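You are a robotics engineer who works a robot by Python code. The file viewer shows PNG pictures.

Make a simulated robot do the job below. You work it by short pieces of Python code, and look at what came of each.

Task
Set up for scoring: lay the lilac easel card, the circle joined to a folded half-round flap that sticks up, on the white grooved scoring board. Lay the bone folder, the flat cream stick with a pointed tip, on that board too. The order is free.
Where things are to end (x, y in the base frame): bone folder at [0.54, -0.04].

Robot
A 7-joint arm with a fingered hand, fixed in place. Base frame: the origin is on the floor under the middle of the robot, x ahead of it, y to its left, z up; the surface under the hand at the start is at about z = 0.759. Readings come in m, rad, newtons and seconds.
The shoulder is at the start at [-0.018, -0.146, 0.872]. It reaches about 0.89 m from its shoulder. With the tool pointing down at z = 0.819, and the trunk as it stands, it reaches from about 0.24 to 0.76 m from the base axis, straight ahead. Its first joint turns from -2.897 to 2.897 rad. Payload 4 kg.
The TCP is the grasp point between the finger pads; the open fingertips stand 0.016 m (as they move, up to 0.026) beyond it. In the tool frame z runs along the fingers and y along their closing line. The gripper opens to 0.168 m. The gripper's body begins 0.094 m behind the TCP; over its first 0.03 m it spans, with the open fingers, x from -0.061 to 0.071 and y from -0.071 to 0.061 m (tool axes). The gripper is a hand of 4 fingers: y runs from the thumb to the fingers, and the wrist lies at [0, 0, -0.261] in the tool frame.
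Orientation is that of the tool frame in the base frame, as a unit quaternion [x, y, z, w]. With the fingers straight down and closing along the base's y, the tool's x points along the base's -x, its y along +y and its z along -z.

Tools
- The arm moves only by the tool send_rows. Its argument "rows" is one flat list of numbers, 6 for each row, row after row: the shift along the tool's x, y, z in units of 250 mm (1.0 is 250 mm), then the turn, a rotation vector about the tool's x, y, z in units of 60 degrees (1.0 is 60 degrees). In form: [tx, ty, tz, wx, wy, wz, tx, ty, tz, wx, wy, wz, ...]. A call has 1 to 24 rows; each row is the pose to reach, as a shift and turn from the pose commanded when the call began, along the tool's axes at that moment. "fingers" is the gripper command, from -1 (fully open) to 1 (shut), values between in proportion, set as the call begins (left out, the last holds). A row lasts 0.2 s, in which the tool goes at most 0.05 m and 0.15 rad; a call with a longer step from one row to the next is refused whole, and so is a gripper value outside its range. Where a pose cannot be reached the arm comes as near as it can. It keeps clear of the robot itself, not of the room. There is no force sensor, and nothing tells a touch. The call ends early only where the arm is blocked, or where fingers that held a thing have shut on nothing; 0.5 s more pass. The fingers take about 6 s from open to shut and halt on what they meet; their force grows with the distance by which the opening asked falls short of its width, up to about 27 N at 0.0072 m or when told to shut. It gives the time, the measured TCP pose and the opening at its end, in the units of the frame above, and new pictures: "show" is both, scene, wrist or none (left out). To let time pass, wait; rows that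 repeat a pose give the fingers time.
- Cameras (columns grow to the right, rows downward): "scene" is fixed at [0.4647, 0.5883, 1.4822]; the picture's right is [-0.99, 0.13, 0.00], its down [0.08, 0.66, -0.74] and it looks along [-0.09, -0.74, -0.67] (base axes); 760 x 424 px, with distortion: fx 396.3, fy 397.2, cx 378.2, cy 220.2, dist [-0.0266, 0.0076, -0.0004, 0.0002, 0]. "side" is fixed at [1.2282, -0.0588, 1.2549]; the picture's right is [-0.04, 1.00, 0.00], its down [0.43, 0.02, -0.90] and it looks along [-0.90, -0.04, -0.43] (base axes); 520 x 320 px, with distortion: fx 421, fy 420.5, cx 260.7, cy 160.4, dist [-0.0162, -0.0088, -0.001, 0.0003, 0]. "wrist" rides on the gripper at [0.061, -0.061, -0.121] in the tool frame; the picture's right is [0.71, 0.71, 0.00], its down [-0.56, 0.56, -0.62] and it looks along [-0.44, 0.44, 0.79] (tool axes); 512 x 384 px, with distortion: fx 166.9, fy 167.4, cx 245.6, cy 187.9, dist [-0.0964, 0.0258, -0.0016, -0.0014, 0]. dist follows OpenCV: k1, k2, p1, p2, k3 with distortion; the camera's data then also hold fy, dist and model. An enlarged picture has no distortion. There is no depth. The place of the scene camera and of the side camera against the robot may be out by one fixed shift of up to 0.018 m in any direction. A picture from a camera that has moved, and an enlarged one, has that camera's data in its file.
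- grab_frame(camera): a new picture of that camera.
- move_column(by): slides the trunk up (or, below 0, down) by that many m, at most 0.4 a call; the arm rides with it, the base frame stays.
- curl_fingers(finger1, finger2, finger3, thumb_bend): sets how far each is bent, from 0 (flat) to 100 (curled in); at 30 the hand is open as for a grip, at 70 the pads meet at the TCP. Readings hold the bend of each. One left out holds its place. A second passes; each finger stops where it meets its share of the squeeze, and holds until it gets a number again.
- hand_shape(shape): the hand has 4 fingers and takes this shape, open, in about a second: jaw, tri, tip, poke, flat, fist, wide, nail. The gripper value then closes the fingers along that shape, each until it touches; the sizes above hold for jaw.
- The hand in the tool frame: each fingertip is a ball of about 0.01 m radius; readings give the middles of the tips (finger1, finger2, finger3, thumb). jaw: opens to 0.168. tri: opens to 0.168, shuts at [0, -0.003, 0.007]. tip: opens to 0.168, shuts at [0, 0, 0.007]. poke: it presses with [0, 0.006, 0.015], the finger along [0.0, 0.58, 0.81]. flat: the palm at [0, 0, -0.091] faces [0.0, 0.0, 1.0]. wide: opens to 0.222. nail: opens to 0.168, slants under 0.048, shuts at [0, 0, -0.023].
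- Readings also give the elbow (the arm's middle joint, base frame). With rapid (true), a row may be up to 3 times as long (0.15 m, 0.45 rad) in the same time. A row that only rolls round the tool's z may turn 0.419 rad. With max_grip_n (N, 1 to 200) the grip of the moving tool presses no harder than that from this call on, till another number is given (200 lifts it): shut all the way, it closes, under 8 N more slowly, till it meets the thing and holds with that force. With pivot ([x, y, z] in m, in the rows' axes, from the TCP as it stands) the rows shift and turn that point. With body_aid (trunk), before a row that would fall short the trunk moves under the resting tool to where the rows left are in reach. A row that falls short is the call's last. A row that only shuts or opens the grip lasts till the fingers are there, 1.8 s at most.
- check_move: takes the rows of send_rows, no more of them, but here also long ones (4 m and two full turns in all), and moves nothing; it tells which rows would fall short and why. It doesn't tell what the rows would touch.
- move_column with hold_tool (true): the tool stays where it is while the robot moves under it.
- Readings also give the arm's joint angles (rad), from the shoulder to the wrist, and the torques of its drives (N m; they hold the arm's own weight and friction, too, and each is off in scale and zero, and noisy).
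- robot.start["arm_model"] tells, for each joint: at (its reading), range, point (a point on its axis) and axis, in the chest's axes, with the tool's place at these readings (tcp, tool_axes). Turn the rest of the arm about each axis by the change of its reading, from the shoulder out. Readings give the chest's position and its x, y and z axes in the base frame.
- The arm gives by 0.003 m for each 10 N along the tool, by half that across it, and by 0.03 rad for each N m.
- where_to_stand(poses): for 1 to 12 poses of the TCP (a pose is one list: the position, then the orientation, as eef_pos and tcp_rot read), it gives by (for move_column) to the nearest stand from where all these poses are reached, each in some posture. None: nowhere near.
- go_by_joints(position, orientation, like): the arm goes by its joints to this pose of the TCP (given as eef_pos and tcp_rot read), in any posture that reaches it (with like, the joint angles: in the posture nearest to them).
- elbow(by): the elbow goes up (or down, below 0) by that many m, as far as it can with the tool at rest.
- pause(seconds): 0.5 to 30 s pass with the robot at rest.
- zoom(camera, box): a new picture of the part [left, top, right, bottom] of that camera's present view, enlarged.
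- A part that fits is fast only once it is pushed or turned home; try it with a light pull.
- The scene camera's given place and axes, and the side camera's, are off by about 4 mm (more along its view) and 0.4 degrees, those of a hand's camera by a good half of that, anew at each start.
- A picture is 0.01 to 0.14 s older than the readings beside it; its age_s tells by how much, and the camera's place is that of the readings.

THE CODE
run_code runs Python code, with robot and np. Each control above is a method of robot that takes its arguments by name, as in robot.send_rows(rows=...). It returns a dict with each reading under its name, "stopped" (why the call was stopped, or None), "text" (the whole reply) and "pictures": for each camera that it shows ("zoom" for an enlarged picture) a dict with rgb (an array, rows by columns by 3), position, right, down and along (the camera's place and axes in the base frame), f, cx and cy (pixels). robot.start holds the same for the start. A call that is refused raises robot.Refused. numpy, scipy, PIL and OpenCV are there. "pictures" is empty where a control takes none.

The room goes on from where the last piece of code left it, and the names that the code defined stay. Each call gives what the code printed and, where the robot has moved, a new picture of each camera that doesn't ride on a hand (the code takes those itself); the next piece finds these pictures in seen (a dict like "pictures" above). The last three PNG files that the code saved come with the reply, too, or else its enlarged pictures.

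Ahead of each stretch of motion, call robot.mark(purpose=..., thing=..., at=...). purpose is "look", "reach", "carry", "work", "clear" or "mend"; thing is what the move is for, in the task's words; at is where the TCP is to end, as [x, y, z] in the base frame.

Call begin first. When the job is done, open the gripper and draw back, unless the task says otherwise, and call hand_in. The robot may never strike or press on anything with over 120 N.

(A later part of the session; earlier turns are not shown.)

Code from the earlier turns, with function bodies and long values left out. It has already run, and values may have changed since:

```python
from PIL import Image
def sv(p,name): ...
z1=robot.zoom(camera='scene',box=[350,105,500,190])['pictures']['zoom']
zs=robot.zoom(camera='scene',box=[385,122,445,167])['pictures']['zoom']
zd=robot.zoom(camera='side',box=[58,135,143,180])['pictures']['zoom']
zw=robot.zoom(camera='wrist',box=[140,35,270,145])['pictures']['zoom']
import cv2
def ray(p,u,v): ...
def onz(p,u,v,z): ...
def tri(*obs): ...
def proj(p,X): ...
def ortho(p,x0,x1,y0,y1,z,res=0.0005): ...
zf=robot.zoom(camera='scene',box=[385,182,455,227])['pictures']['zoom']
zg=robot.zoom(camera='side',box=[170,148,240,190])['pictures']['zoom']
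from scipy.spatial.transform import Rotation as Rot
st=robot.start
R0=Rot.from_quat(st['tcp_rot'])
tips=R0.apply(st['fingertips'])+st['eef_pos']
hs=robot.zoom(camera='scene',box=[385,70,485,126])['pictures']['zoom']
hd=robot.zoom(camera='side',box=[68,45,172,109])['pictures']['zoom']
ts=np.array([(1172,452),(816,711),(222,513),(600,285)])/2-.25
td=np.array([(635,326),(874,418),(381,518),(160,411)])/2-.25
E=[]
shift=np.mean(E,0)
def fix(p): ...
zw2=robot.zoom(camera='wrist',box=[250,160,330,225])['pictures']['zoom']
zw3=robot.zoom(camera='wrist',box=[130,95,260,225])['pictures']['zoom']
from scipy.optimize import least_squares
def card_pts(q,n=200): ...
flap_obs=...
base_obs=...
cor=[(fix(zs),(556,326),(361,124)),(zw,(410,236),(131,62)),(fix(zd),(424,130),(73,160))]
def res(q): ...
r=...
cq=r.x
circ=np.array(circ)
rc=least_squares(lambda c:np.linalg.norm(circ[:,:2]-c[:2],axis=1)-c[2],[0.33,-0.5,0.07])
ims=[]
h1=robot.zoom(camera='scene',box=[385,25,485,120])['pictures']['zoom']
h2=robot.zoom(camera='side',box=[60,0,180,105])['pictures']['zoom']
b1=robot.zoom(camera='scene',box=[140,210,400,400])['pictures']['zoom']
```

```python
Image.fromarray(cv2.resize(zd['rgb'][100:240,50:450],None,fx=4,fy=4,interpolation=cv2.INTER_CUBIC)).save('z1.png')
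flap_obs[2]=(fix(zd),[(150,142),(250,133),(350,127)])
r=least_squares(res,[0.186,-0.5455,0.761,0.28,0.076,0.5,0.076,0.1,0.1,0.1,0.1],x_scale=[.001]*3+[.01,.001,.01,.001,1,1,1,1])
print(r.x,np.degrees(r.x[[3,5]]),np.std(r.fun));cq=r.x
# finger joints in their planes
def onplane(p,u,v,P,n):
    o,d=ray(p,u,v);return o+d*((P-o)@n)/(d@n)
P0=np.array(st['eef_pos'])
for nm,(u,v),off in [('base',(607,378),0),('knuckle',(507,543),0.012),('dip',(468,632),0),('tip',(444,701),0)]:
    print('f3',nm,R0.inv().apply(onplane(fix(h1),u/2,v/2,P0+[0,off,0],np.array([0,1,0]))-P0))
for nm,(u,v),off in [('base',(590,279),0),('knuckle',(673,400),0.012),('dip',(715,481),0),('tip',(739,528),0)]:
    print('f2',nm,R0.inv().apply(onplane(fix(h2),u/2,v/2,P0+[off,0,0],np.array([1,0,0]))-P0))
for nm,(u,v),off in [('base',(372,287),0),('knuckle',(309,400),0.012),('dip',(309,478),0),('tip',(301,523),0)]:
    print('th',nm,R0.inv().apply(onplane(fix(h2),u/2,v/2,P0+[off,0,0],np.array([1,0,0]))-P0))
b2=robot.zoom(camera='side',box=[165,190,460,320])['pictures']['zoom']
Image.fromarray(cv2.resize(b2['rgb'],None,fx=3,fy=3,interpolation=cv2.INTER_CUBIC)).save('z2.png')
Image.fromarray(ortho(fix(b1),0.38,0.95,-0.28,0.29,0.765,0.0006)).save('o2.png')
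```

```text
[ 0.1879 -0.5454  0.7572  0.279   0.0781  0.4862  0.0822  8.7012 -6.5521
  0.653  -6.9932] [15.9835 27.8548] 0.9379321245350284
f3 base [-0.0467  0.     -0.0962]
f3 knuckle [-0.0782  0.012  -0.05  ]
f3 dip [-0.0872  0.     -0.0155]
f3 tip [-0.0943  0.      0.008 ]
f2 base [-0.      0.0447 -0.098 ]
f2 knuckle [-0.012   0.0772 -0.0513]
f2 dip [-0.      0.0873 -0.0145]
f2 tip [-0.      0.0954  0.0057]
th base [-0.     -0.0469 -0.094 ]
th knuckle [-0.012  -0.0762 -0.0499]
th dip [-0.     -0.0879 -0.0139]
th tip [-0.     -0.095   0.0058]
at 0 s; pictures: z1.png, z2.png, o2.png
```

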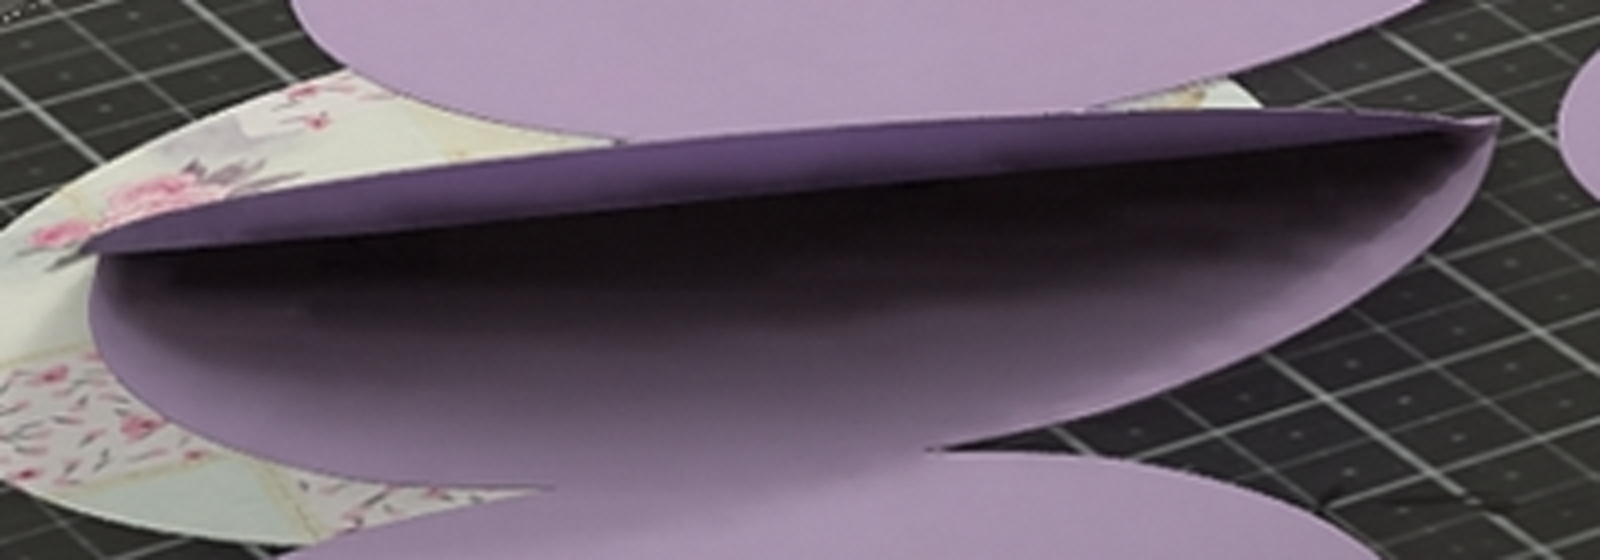

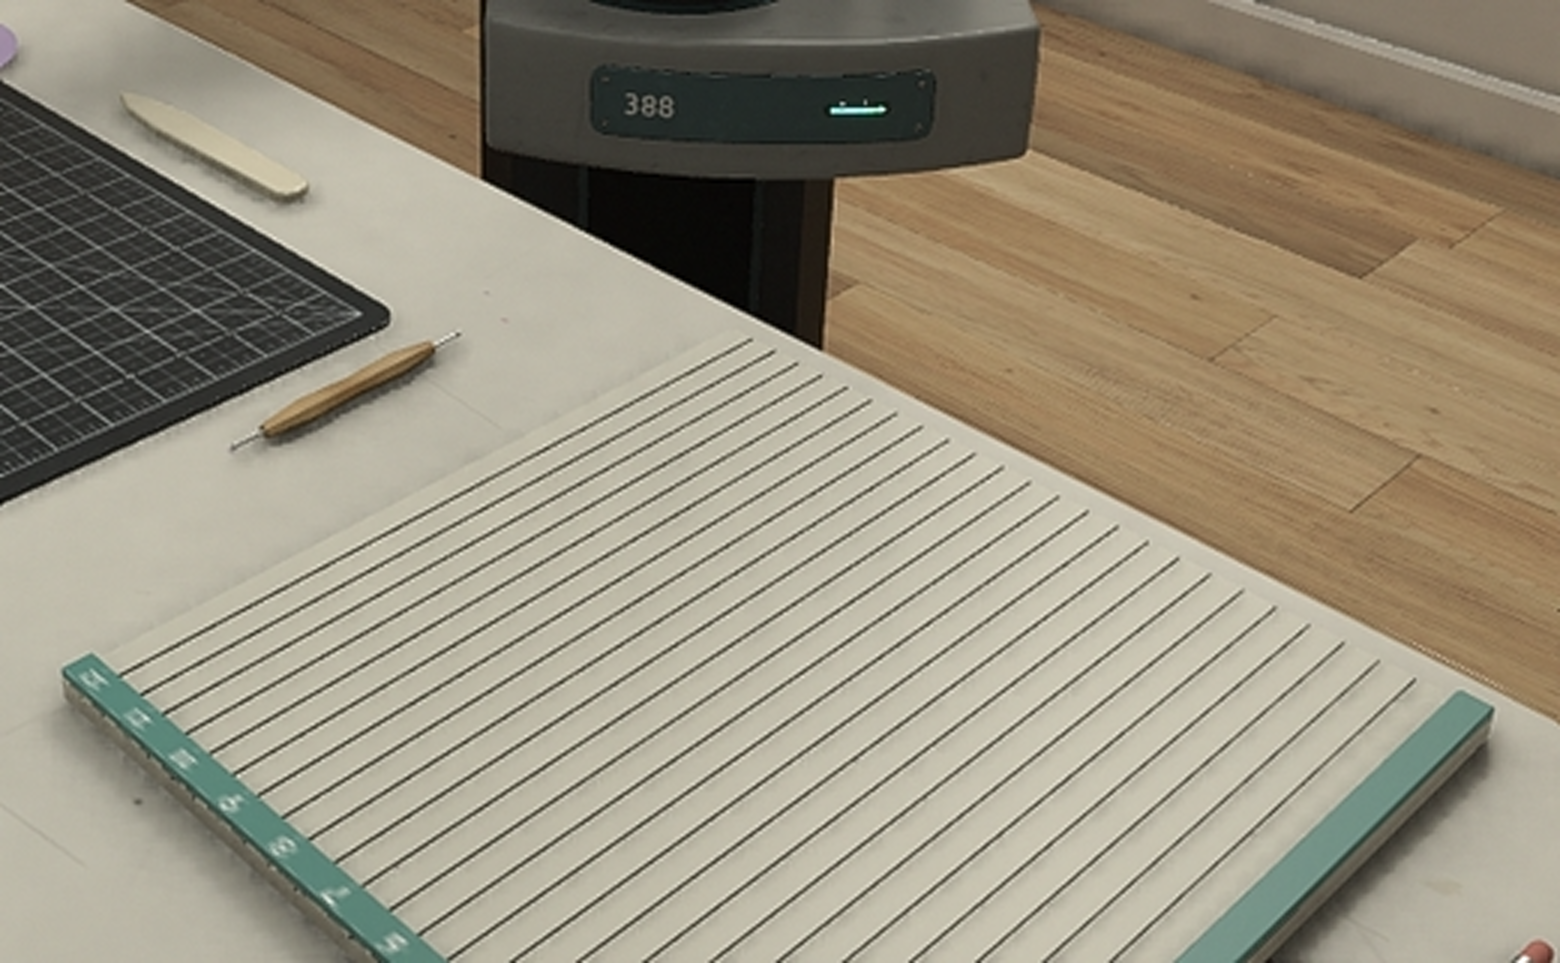

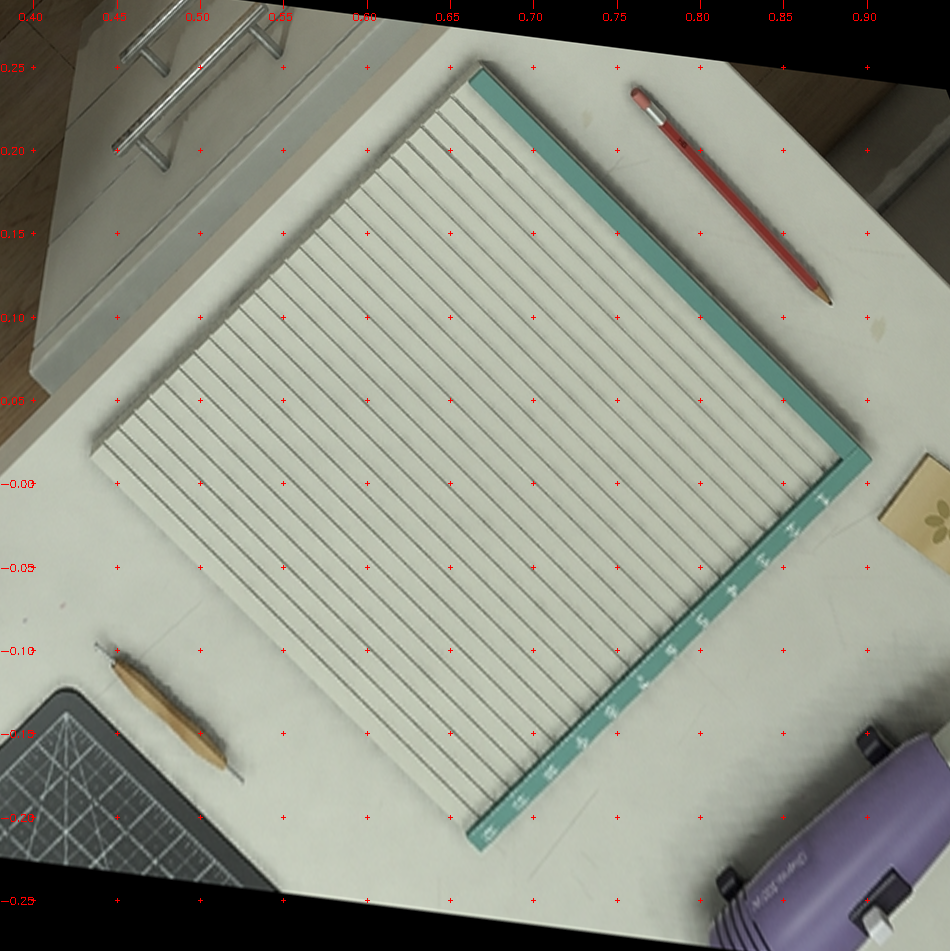

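```python
am=st['arm_model'];AT=np.array(am['at']);RG=np.array(am['range']);PT=np.array(am['point']);AX=np.array(am['axis'])
CH=np.array(st['chest position'])
def fk(q,ch=CH,pts=False):
    R=np.eye(3);t=np.zeros(3);P=[]
    for i in range(7):
        P.append(R@PT[i]+t+ch)
        Ri=Rot.from_rotvec(AX[i]/np.linalg.norm(AX[i])*(q[i]-AT[i])).as_matrix()
        t=t+R@(PT[i]-Ri@PT[i]);R=R@Ri
    p=R@np.array(am['tcp'])+t+ch;Rt=R@np.array(am['tool_axes']).T
    return (p,Rt,np.array(P)) if pts else (p,Rt)
def ik(p,R,q0,ch=CH,wreg=0.01):
    def f(q):
        a,B=fk(q,ch);return np.r_[(a-p)*5,Rot.from_matrix(B@R.as_matrix().T).as_rotvec(),(q-q0)*wreg]
    s=least_squares(f,np.clip(q0,RG[:,0]+.031,RG[:,1]-.031),bounds=(RG[:,0]+.03,RG[:,1]-.03))
    return s.x,np.linalg.norm(s.fun[:6])
def ori(head,tilt):
    h,t=np.radians([head,tilt]);u=np.array([np.cos(h),np.sin(h),0]);k=np.array([0,0,1.])
    y=np.cos(t)*u-np.sin(t)*k;z=-np.sin(t)*u-np.cos(t)*k
    return Rot.from_matrix(np.stack([np.cross(y,z),y,z],1))
G=np.array([0.243,-0.53,0.79])
rng=np.random.default_rng(0)
for dz in (0,0.15,-0.1):
  for head in (16,30,45):
    for tilt in (40,50):
        sols=[ik(G,ori(head,tilt),q0,CH+[0,0,dz],0.003) for q0 in [AT]+[rng.uniform(RG[:,0],RG[:,1])*0.6+AT*0.4 for _ in range(5)]]
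        b=min(sols,key=lambda s:s[1]);print(dz,head,tilt,np.round(sols[0][0],2),round(sols[0][1],3),'|',np.round(b[0],2),round(b[1],3))
for head in (16,30):
    print(robot.where_to_stand(poses=[list(G)+list(ori(head,50).as_quat())])['text'])
```

```text
0 16 40 [ 1.8  -0.85  1.15  0.59 -1.44  1.98  0.26] 0.254 | [ 1.03 -0.27  0.79  1.45  1.19  0.93 -2.03] 0.0
0 16 50 [ 1.75 -0.79  1.13  0.65 -1.44  1.98  0.29] 0.42 | [ 0.58  0.27  1.01  1.19  1.41  0.79 -2.28] 0.0
0 30 40 [ 1.45 -0.87  0.73  1.55  1.11  0.88 -1.99] 0.0 | [ 1.12 -0.42  0.62  1.73  1.    0.77 -1.95] 0.0
0 30 50 [ 2.   -1.09  1.22  0.43 -1.44  1.98  0.04] 0.461 | [ 1.25 -0.7   0.81  1.58  1.25  0.78 -2.  ] 0.0
0 45 40 [ 1.64 -1.13  0.64  1.7   0.99  0.74 -2.01] 0.0 | [ 0.31  0.76  0.57  1.79  0.75  0.43 -2.29] 0.0
0 45 50 [ 1.56 -1.13  0.74  1.71  1.15  0.66 -1.98] 0.0 | [ 1.2  -0.65  0.6   1.96  1.04  0.53 -1.92] 0.0
0.15 16 40 [ 1.41 -0.76  1.2   1.26  0.97  0.9  -1.65] 0.0 | [ 1.41 -0.76  1.2   1.26  0.97  0.9  -1.65] 0.0
0.15 16 50 [ 1.16 -0.51  1.36  1.1   1.23  0.86 -1.85] 0.0 | [ 0.86 -0.1   1.31  1.21  1.15  0.76 -1.83] 0.0
0.15 30 40 [ 1.58 -1.02  1.12  1.42  0.89  0.75 -1.67] 0.0 | [ 0.7   0.2   1.    1.68  0.78  0.44 -1.78] 0.0
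0.15 30 50 [ 1.42 -0.9   1.25  1.35  1.08  0.72 -1.73] 0.0 | [ 0.43  0.48  1.2   1.45  0.98  0.41 -1.89] 0.0
0.15 45 40 [ 1.76 -1.25  1.06  1.55  0.82  0.57 -1.74] 0.0 | [ 1.19 -0.52  0.92  1.91  0.74  0.31 -1.7 ] 0.0
0.15 45 50 [ 1.64 -1.21  1.17  1.52  1.    0.55 -1.72] 0.0 | [ 0.59  0.25  1.05  1.84  0.88  0.11 -1.8 ] 0.0
-0.1 16 40 [ 1.56 -0.52  0.8   0.87 -1.44  1.98  0.15] 0.275 | [ 0.67  0.22  0.68  1.25  1.44  0.92 -2.5 ] 0.057
-0.1 16 50 [ 1.55 -0.52  0.79  0.89 -1.42  1.98  0.16] 0.446 | [ 0.54  0.33  0.73  1.3   1.44  0.77 -2.43] 0.109
-0.1 30 40 [ 1.83 -0.87  0.86  0.71 -1.44  1.98 -0.04] 0.293 | [ 0.7   0.16  0.51  1.52  1.22  0.83 -2.44] 0.0
-0.1 30 50 [ 1.81 -0.85  0.86  0.73 -1.44  1.98 -0.03] 0.466 | [ 0.72  0.04  0.59  1.54  1.36  0.72 -2.39] 0.0
-0.1 45 40 [ 2.15 -1.25  1.01  0.41 -1.44  1.98 -0.3 ] 0.29 | [ 1.49 -0.97  0.45  1.62  1.23  0.85 -2.36] 0.0
-0.1 45 50 [ 2.21 -1.3   1.04  0.34 -1.44  1.98 -0.32] 0.462 | [ 0.75 -0.01  0.35  1.91  1.11  0.55 -2.3 ] 0.0
by: 0.1
by: 0.1
at 0 s; pictures: scene, side
```

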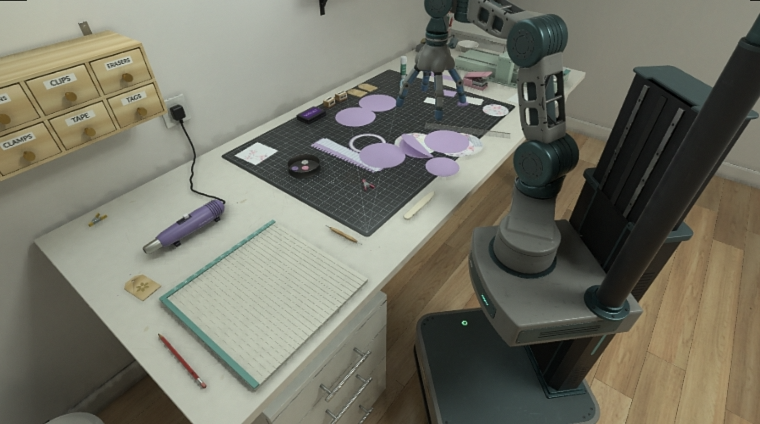

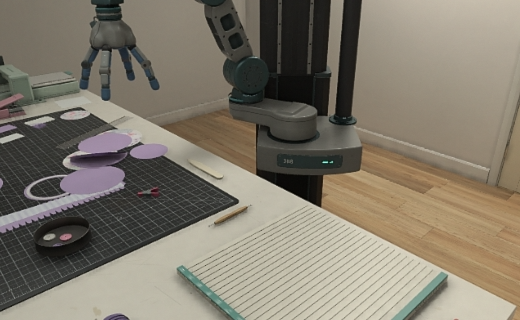

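```python
# board features: scene zoom b1 / side zoom b2 (3x picture)
print('rail top near-corner',tri((fix(b1),390,21),(fix(b2),63/3,668/3)),tri((fix(b1),396,25),(fix(b2),93/3,654/3)))
print('rail2 end',tri((fix(b1),348,393),(fix(b2),1494/3,708/3)),tri((fix(b1),358,384),(fix(b2),1460/3,690/3)))
print('groove ends',tri((fix(b1),592,157),(fix(b2),752/3,339/3)),tri((fix(b1),372,373),(fix(b2),1415/3,678/3)))
print('stylus tips',tri((fix(b1),585,75),(fix(b2),458/3,334/3)),tri((fix(b1),506,35),(fix(b2),233/3,445/3)))
o=[ortho(p,0.17,0.34,-0.32,-0.16,0.763,0.0003) for p in (fix(zf),fix(zg),zw2)]
Image.fromarray(np.hstack(o)).save('o1.png')
poses=[(G,ori(20,50)),(np.array([0.70,-0.02,0.80]),ori(135,50)),(np.array([0.255,-0.24,0.745]),ori(135,0)),(np.array([0.54,-0.04,0.755]),ori(45,0)),(np.array([0.54,-0.04,0.755]),ori(225,0))]
print(robot.where_to_stand(poses=[list(p)+list(R.as_quat()) for p,R in poses])['text'])
for dz in (0.1,0.14):
    q=np.array([1.16,-0.51,1.36,1.1,1.23,0.86,-1.85])
    for p,R in poses:
        q,e=ik(p,R,q,CH+[0,0,dz],0.003);print(dz,np.round(q,2),round(e,4))
```

```text
rail top near-corner (array([ 0.6651, -0.2152,  0.7676]), [0.0007, 0.0007]) (array([ 0.6574, -0.2068,  0.7675]), [0.0008, 0.0008])
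rail2 end (array([0.6677, 0.2529, 0.7708]), [0.0019, 0.0019]) (array([0.6598, 0.2455, 0.7708]), [0.0012, 0.0012])
groove ends (array([0.4413, 0.027 , 0.7665]), [0.0013, 0.0013]) (array([0.6498, 0.2351, 0.7669]), [0.001, 0.001])
stylus tips (array([ 0.4367, -0.0974,  0.7627]), [0.001, 0.001]) (array([ 0.5248, -0.1795,  0.762 ]), [0.0003, 0.0003])
by: None
0.1 [ 1.24 -0.63  1.18  1.29  1.23  0.85 -1.87] 0.0
0.1 [ 0.71 -1.41  1.07  1.4   0.95  0.35 -2.16] 0.0
0.1 [ 1.73 -1.4   0.41  2.52 -0.    0.22 -2.69] 0.0
0.1 [ 0.9  -1.14  0.69  1.85 -0.    0.6  -0.55] 0.0
0.1 [ 0.63 -1.31  0.58  2.39  0.38  0.02 -2.97] 0.5705
0.14 [ 1.23 -0.62  1.28  1.23  1.18  0.82 -1.8 ] 0.0
0.14 [ 0.7  -1.4   1.18  1.35  0.93  0.31 -2.11] 0.0
0.14 [ 1.71 -1.38  0.59  2.49 -0.    0.06 -2.69] 0.0
0.14 [ 0.88 -1.11  0.8   1.84 -0.    0.51 -0.55] 0.0
0.14 [ 0.61 -1.28  0.73  2.35  0.38 -0.09 -2.97] 0.5479
at 0 s; pictures: scene, side, o1.png
```

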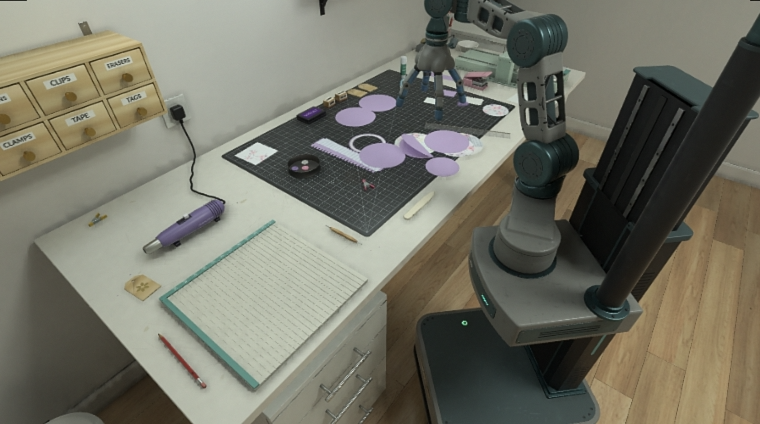

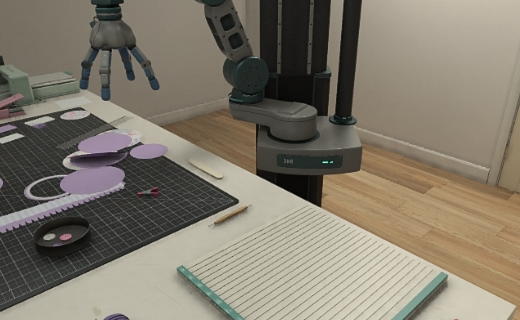

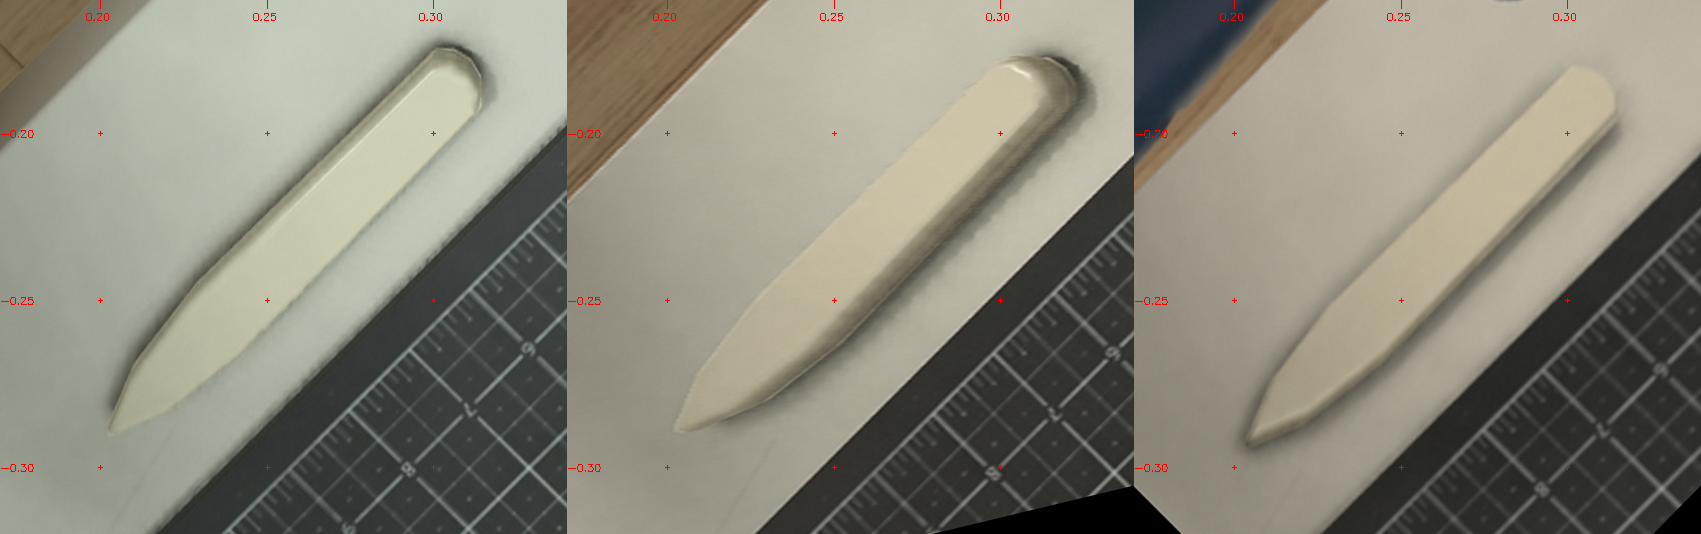

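```python
from scipy.spatial.transform import Slerp
print(robot.where_to_stand(poses=[list(p)+list(R.as_quat()) for p,R in poses[:4]])['text'])
for p,R in poses: print(robot.where_to_stand(poses=[list(p)+list(R.as_quat())])['text'])
cur=[np.array(st['eef_pos']),Rot.from_quat(st['tcp_rot'])]
def rows_of(path,frm=None):
    p0,R0=frm or cur;out=[]
    for p,R in path:
        out+=list(R0.inv().apply(p-p0)/0.25)+list((R0.inv()*R).as_rotvec()/np.radians(60))
    return [float(x) for x in out]
def line(a,b,n,ease=False):
    s=Slerp([0,1],Rot.concatenate([a[1],b[1]]));T=np.arange(1,n+1)/n
    if ease: T=0.5*T+0.5*(3*T**2-2*T**3)
    return [(a[0]+(b[0]-a[0])*t,s(min(t,1))) for t in T]
PRE=np.array([0.295,-0.51,0.83])
for head in (20,30):
    path=line(cur,(PRE,ori(head,50)),20)
    print(head,robot.check_move(rows=rows_of(path+[(G,ori(head,50))]))['text'])
    q=AT.copy()
    for p,R in path[::3]:
        q,e=ik(p,R,q,CH,0.003);print(np.round(q,2),round(e,3))
```

```text
by: None
by: 0.1
by: None
by: 0.0
by: 0.1
by: 0.1
20 would fall short: row 20 (row 20: joint 5 at its end (1 is at the shoulder); short by 0.011 m and 0.087 rad; another posture of the arm reaches the last pose; with body_aid the robot looks for a place from which the rows are in reach)
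fingertips at the last pose, as now bent (base frame): [[0.206, -0.446, 0.786], [0.294, -0.513, 0.714], [0.269, -0.62, 0.786], [0.181, -0.554, 0.857]]
[ 2.27 -1.22  0.44  1.07 -0.85  1.63 -1.71] 0.0
[ 2.42 -1.48  0.72  0.71 -1.03  1.78 -1.27] 0.0
[ 2.42 -1.56  0.9   0.48 -1.09  1.93 -0.97] 0.0
[ 2.12 -1.28  0.85  0.7  -1.44  1.98 -0.4 ] 0.053
[ 1.97 -1.13  0.88  0.72 -1.44  1.98 -0.2 ] 0.178
[ 1.79 -0.94  0.92  0.76 -1.44  1.98  0.01] 0.291
[ 1.62 -0.73  0.97  0.78 -1.44  1.98  0.21] 0.392
30 every row is in reach
fingertips at the last pose, as now bent (base frame): [[0.191, -0.453, 0.786], [0.29, -0.504, 0.714], [0.284, -0.614, 0.786], [0.186, -0.564, 0.857]]
[ 2.27 -1.23  0.44  1.07 -0.85  1.62 -1.72] 0.0
[ 2.45 -1.5   0.72  0.69 -1.05  1.77 -1.29] 0.0
[ 2.46 -1.6   0.91  0.45 -1.13  1.92 -1.  ] 0.0
[ 2.24 -1.41  0.9   0.58 -1.44  1.98 -0.48] 0.048
[ 2.12 -1.3   0.95  0.58 -1.44  1.98 -0.31] 0.179
[ 1.97 -1.14  0.99  0.61 -1.44  1.98 -0.13] 0.303
[ 1.79 -0.95  1.02  0.64 -1.44  1.98  0.06] 0.416
at 0 s; pictures: scene, side
```

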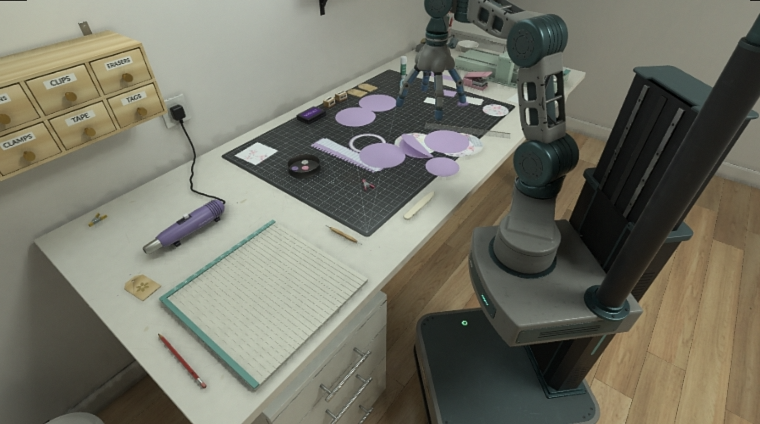

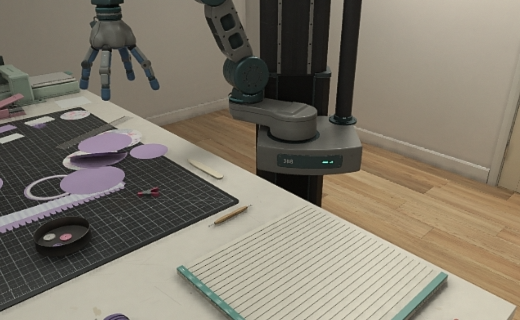

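```python
A=np.array
for head in (24,27,30):
    path=line(cur,(PRE,ori(head,50)),4)+[(G,ori(head,50)),(G+[0.01,0.01,0.06],ori(head+3,50))]
    print(head,robot.check_move(rows=rows_of(path))['text'].split('\n')[0])
for ph in (135,120,100):
    path=line(cur,(PRE,ori(30,50)),4)+[(G,ori(30,50)),(G+[0.0,0.0,0.05],ori(30,50)),(A([0.5,-0.33,0.89]),ori((30+ph)/2,52)),(A([0.71,-0.01,0.86]),ori(ph,54)),(A([0.71,-0.01,0.80]),ori(ph,54)),(A([0.67,0.03,0.83]),ori(ph,54)),(A([0.58,0.0,0.93]),ori(ph,35)),(A([0.26,-0.233,0.85]),ori(136,0)),(A([0.26,-0.233,0.745]),ori(136,0)),(A([0.26,-0.233,0.82]),ori(136,0)),(A([0.54,-0.04,0.82]),ori(45,0)),(A([0.54,-0.04,0.75]),ori(45,0))]
    print(ph,robot.check_move(rows=rows_of(path))['text'].split('\n')[0])
```

```text
24 every row is in reach
27 every row is in reach
30 every row is in reach
135 every row is in reach
120 every row is in reach
100 would fall short: row 8, 9, 10, 12, 13, 14, 15 (row 8: joint 5 at its end (1 is at the shoulder); short by 0.092 m and 0.157 rad; another posture of the arm reaches the last pose; with body_aid the robot looks for a place from which the rows are in reach)
at 0 s; pictures: scene, side
```

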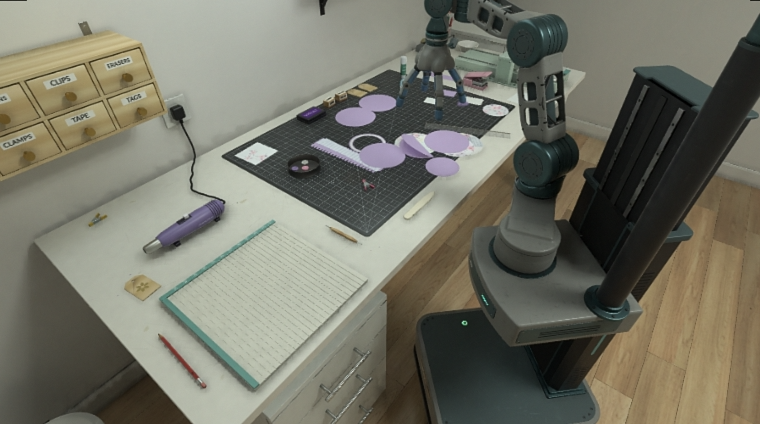

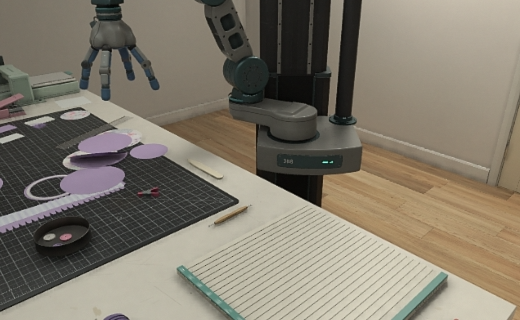

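```python
RG_=ori(16,50)*Rot.from_euler('y',-8,degrees=True)
def show(r):
    for k in ('stopped','time','eef_pos','tcp_rot','finger_gap','bend','fingertips','joint angles','joint torques','chest position'): print(k,r.get(k))
def go(path,**kw):
    global last
    last=robot.send_rows(rows=rows_of(path),**kw)
    if last['stopped'] is None: cur[:]=[A(path[-1][0]),path[-1][1]]
    else: cur[:]=[A(last['eef_pos']),Rot.from_quat(last['tcp_rot'])];print(last['text'])
    show(last);print('err',A(last['eef_pos'])-path[-1][0],(Rot.from_quat(last['tcp_rot'])*path[-1][1].inv()).as_rotvec())
    return last
PRE=A([0.292,-0.508,0.825])
path=line(cur,(PRE,RG_),24,True)
t=robot.check_move(rows=rows_of(path))['text'];print(t)
t2=robot.check_move(rows=rows_of(path[1::2]+[(G,RG_)]))['text'];print(t2)
if t.startswith('every') and t2.startswith('every'):
    robot.mark(purpose='reach',thing='lilac easel card',at=[float(x) for x in G])
    show(robot.hand_shape(shape='tip'))
    r=go(path,fingers=0.786,show='wrist');sv(r['pictures']['wrist'],'w.png')
```

```text
every row is in reach
fingertips at the last pose, as now bent (base frame): [[0.252, -0.426, 0.812], [0.344, -0.495, 0.75], [0.322, -0.597, 0.829], [0.229, -0.528, 0.892]]
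every row is in reach
fingertips at the last pose, as now bent (base frame): [[0.203, -0.448, 0.777], [0.295, -0.517, 0.714], [0.273, -0.619, 0.794], [0.18, -0.55, 0.857]]
stopped None
time 0.9
eef_pos [0.1934, -0.4551, 0.9698]
tcp_rot [0.0, 1.0, 0.0, 0.0]
finger_gap 0.1679
bend [8.0, 30.0, 8.0, 30.0]
fingertips [[0.1197, 0.0002, -0.0084], [0.0008, 0.0929, 0.0067], [-0.1199, 0.0006, -0.0094], [-0.0008, -0.0929, 0.0066]]
joint angles [2.061, -0.958, 0.265, 1.307, -0.705, 1.569, -1.969]
joint torques [-0.02, -0.18, -11.79, -7.18, -0.08, 0.08, -0.04]
chest position [0.0009, -0.0006, 0.9509]
stopped None
time 8.3
eef_pos [0.2907, -0.5081, 0.8226]
tcp_rot [0.52, 0.74, -0.375, -0.204]
finger_gap 0.0187
bend [5.0, 66.0, 5.0, 65.0]
fingertips [[0.1242, -0.0002, -0.0112], [-0.0002, 0.0179, 0.0078], [-0.1238, -0.0004, -0.0125], [-0.0001, -0.018, 0.0057]]
joint angles [0.841, -0.241, 0.84, 1.405, 1.424, 0.822, -2.103]
joint torques [0.57, -0.67, -16.3, -4.98, 1.16, -0.69, 0.03]
chest position [0.0008, -0.0006, 0.9508]
err [-0.0013 -0.0001 -0.0024] [0.0008 0.0017 0.0006]
at 8 s; pictures: scene, side, w.png
```

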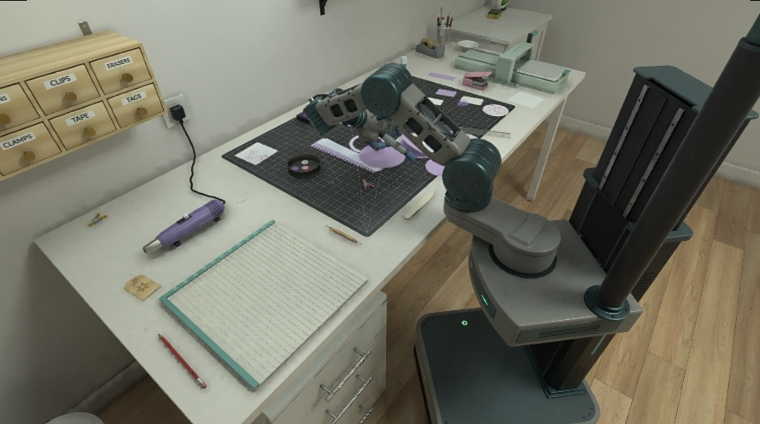

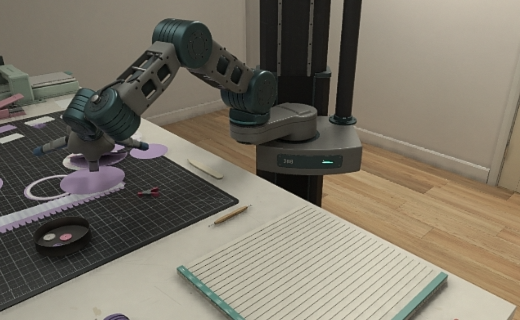

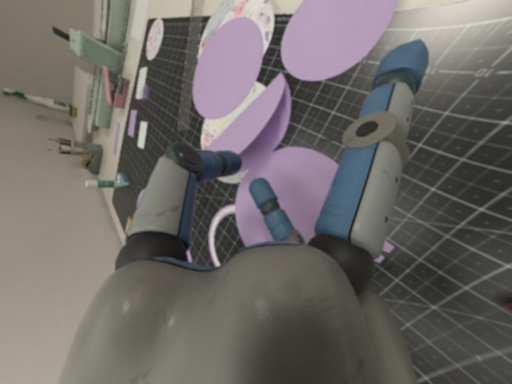

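```python
w2=robot.zoom(camera='wrist',box=[150,60,350,260])['pictures']['zoom']
w3=robot.zoom(camera='wrist',box=[195,68,305,188])['pictures']['zoom']
s2=robot.zoom(camera='scene',box=[355,115,435,170])['pictures']['zoom']
def tips_now(r=None):
    r=r or last;return Rot.from_quat(r['tcp_rot']).apply(r['fingertips'])+r['eef_pos']
def overlay(p,name,k=2.5,q=None,tipsv=True):
    im=cv2.resize(p['rgb'],None,fx=k,fy=k,interpolation=cv2.INTER_CUBIC)
    if q is not None:
        F,B=card_pts(q,41)
        for P,c in ((F,(255,0,0)),(B,(0,255,0))):
            for u,v in (proj(p,P)+.5)*k-.5: cv2.circle(im,(int(round(u)),int(round(v))),2,c,-1)
    if tipsv:
        for t in tips_now():
            u,v=(proj(p,t)[0]+.5)*k-.5;rr=0.009*p['f']/((t-p['position'])@p['along'])*k
            cv2.circle(im,(int(u),int(v)),int(rr),(255,255,0),1)
    Image.fromarray(im).save(name)
overlay(w2,'w.png',q=cq);overlay(w3,'w2.png',q=cq);overlay(fix(s2),'z1.png',2,q=cq)
print(tips_now())
```

```text
[[ 0.2516 -0.3897  0.8189]
 [ 0.2964 -0.5078  0.8039]
 [ 0.3457 -0.6181  0.8418]
 [ 0.2757 -0.5134  0.8328]]
at 8 s; pictures: w.png, w2.png, z1.png
```

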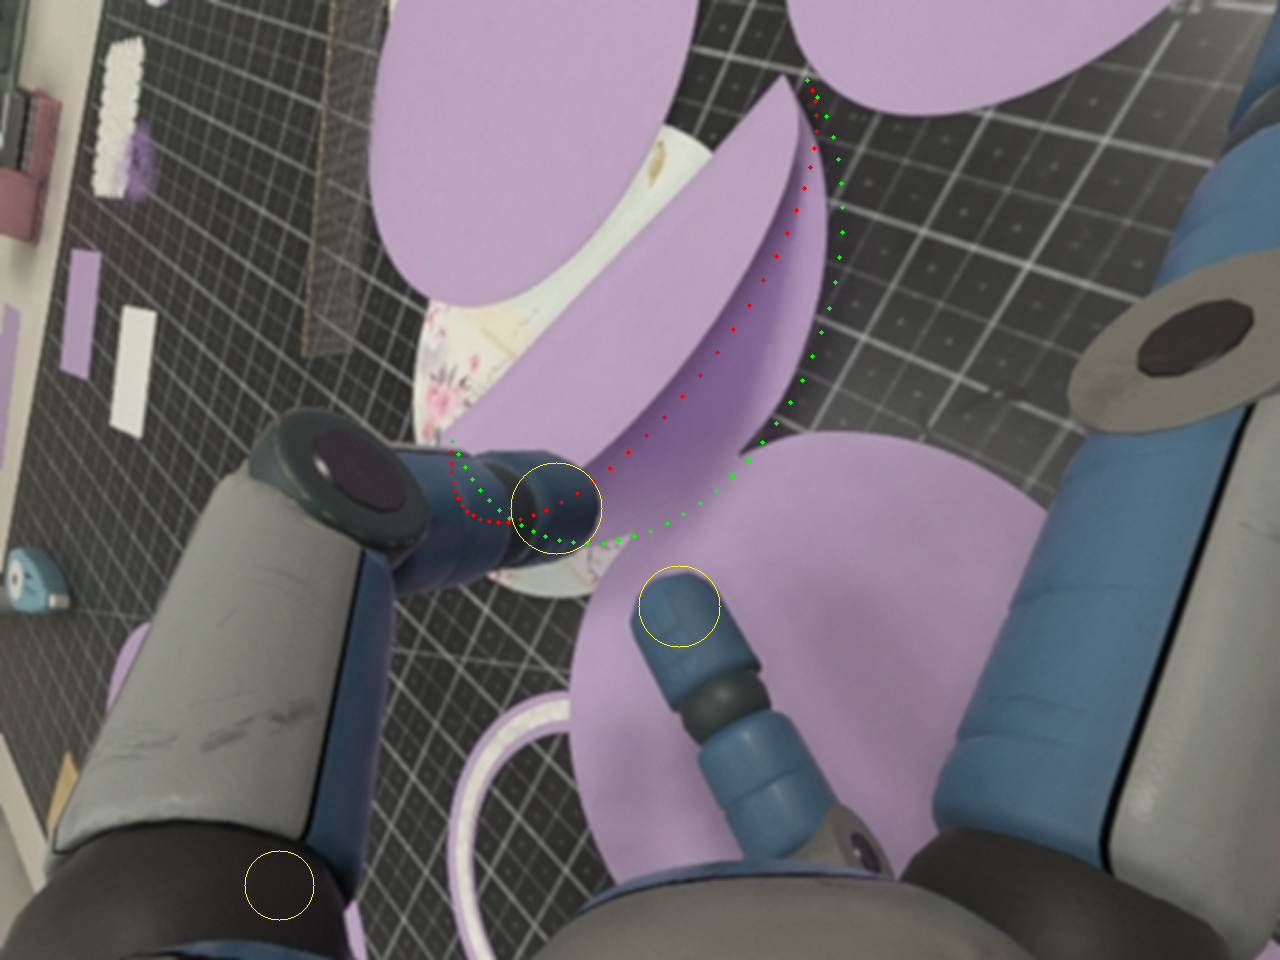

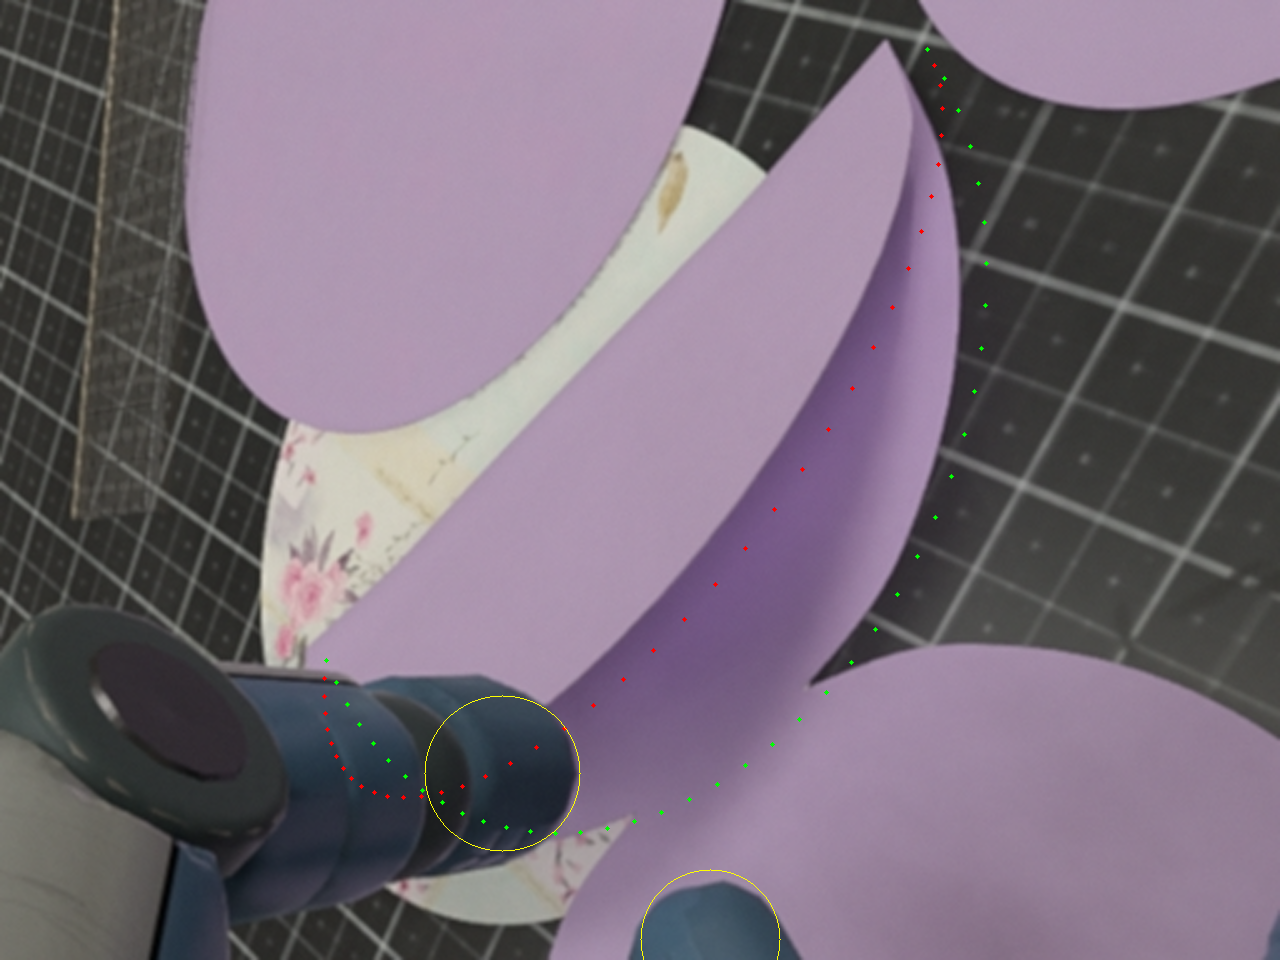

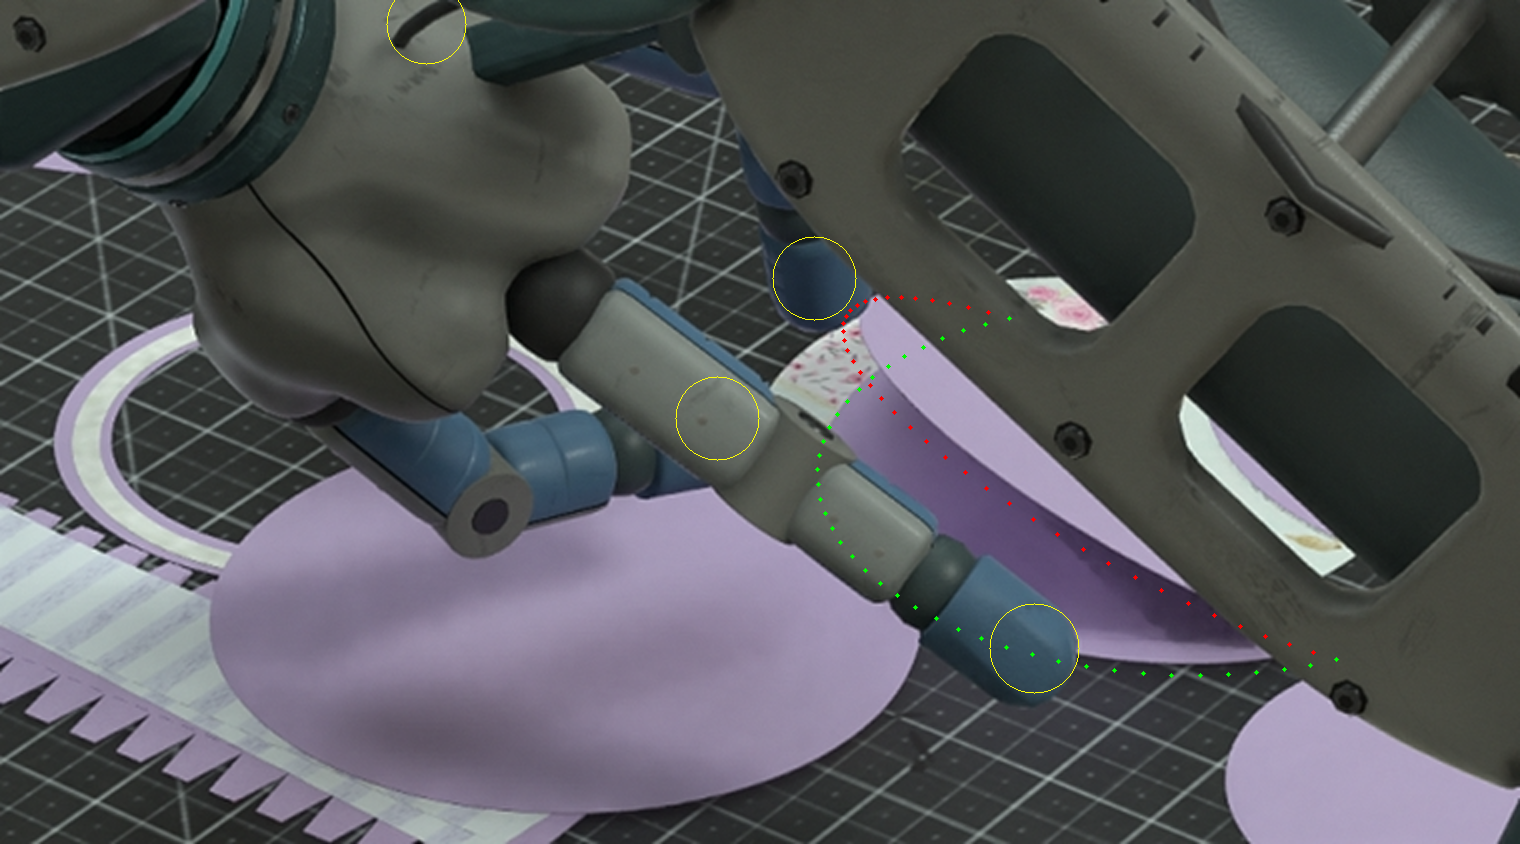

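```python
k=2.5
def px(l,k=2.5): return [((u+.5)/k-.5,(v+.5)/k-.5) for u,v in l]
print('A',tri((w3,*px([(886,39)])[0]),(zw,410,236)),'B',tri((w3,*px([(307,652)])[0]),(zw,131,62)))
print('rose',tri((w3,*px([(309,592)])[0]),(zw,147,46)),'leaf',tri((w3,*px([(673,185)])[0]),(zw,358,174)))
print('notch',tri((w3,*px([(808,686)])[0]),(fix(zs),285,295),(fix(zd),280,213)))
views=[(fix(zs),flap_obs[0][1],base_obs[0][1],(556,326),(361,124),0.3),(zw,flap_obs[1][1],[],(410,236),(131,62),1.0),(fix(zd),flap_obs[2][1],base_obs[1][1],(424,130),(71,162),0.3),
 (w3,px([(912,130),(900,210),(864,300),(806,405),(740,498),(650,606),(560,697)]),px([(945,170),(960,290),(940,440),(890,575),(830,660)]),px([(886,39)])[0],px([(307,652)])[0],1.5)]
def res2(q):
    F,B=card_pts(q,2500);out=[]
    for i,(p,fo,bo,a,b,wt) in enumerate(views):
        s=((F[1250]-p['position'])@p['along'])/p['f'];o=q[7+2*i:9+2*i]/s
        for P,pts in ((F,fo),(B,bo)):
            uv=proj(p,P)+o
            for x in pts:
                j=min(np.argmin(np.linalg.norm(uv-x,axis=1)),2498);t=uv[j+1]-uv[j];t/=np.linalg.norm(t);d=x-uv[j]
                out.append((t[0]*d[1]-t[1]*d[0])*s)
        out+=list((proj(p,F[-1])[0]+o-a)*s)+list((proj(p,F[0])[0]+o-b)*s)+list(o*s*wt)
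    return A(out)*1000
r=least_squares(res2,[0.186,-0.5455,0.761,0.28,0.076,0.5,0.076]+[0]*8,x_scale=[.001]*3+[.01,.001,.01,.001]+[.001]*8)
cq=r.x;print(cq,np.degrees(cq[[3,5]]),np.std(r.fun))
Rn=Rot.from_quat(last['tcp_rot']);Pn=A(last['eef_pos']);xn=Rn.apply([1,0,0])
kn=onplane(fix(s2),490/2,508/2,Pn+0.012*xn,xn);print('knuckle',kn,Rn.inv().apply(kn-Pn))
for nm,uv,off in (('kn2',(865,852),0.012),('knT',(360,470),0.012),('dip2',(724,705),0)):
    kn=onplane(w2,*px([uv])[0],Pn+off*xn,xn);print(nm,kn,Rn.inv().apply(kn-Pn))
overlay(w3,'w2.png',q=cq)
```

```text
A (array([ 0.1657, -0.4731,  0.7636]), [0.001, 0.001]) B (array([ 0.2084, -0.619 ,  0.7628]), [0.001, 0.001])
rose (array([ 0.1971, -0.6155,  0.7636]), [0.0001, 0.0001]) leaf (array([ 0.1648, -0.5129,  0.7629]), [0.0007, 0.0007])
notch (array([ 0.2533, -0.5075,  0.7589]), [0.0018, 0.0011, 0.001])
[ 0.1875 -0.546   0.7607  0.2822  0.0775  0.4915  0.0813  0.002   0.0012
  0.0008  0.0005  0.0009  0.0006 -0.0009  0.0001] [16.1675 28.1618] 0.9250338288112453
knuckle [ 0.3496 -0.4725  0.8076] [ 0.012   0.0542 -0.0435]
kn2 [ 0.3466 -0.4729  0.816 ] [ 0.012   0.0457 -0.0465]
knT [ 0.2844 -0.491   0.8923] [ 0.012  -0.0542 -0.0458]
dip2 [ 0.3187 -0.4979  0.8102] [-0.      0.0286 -0.015 ]
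at 8 s; pictures: w2.png
```

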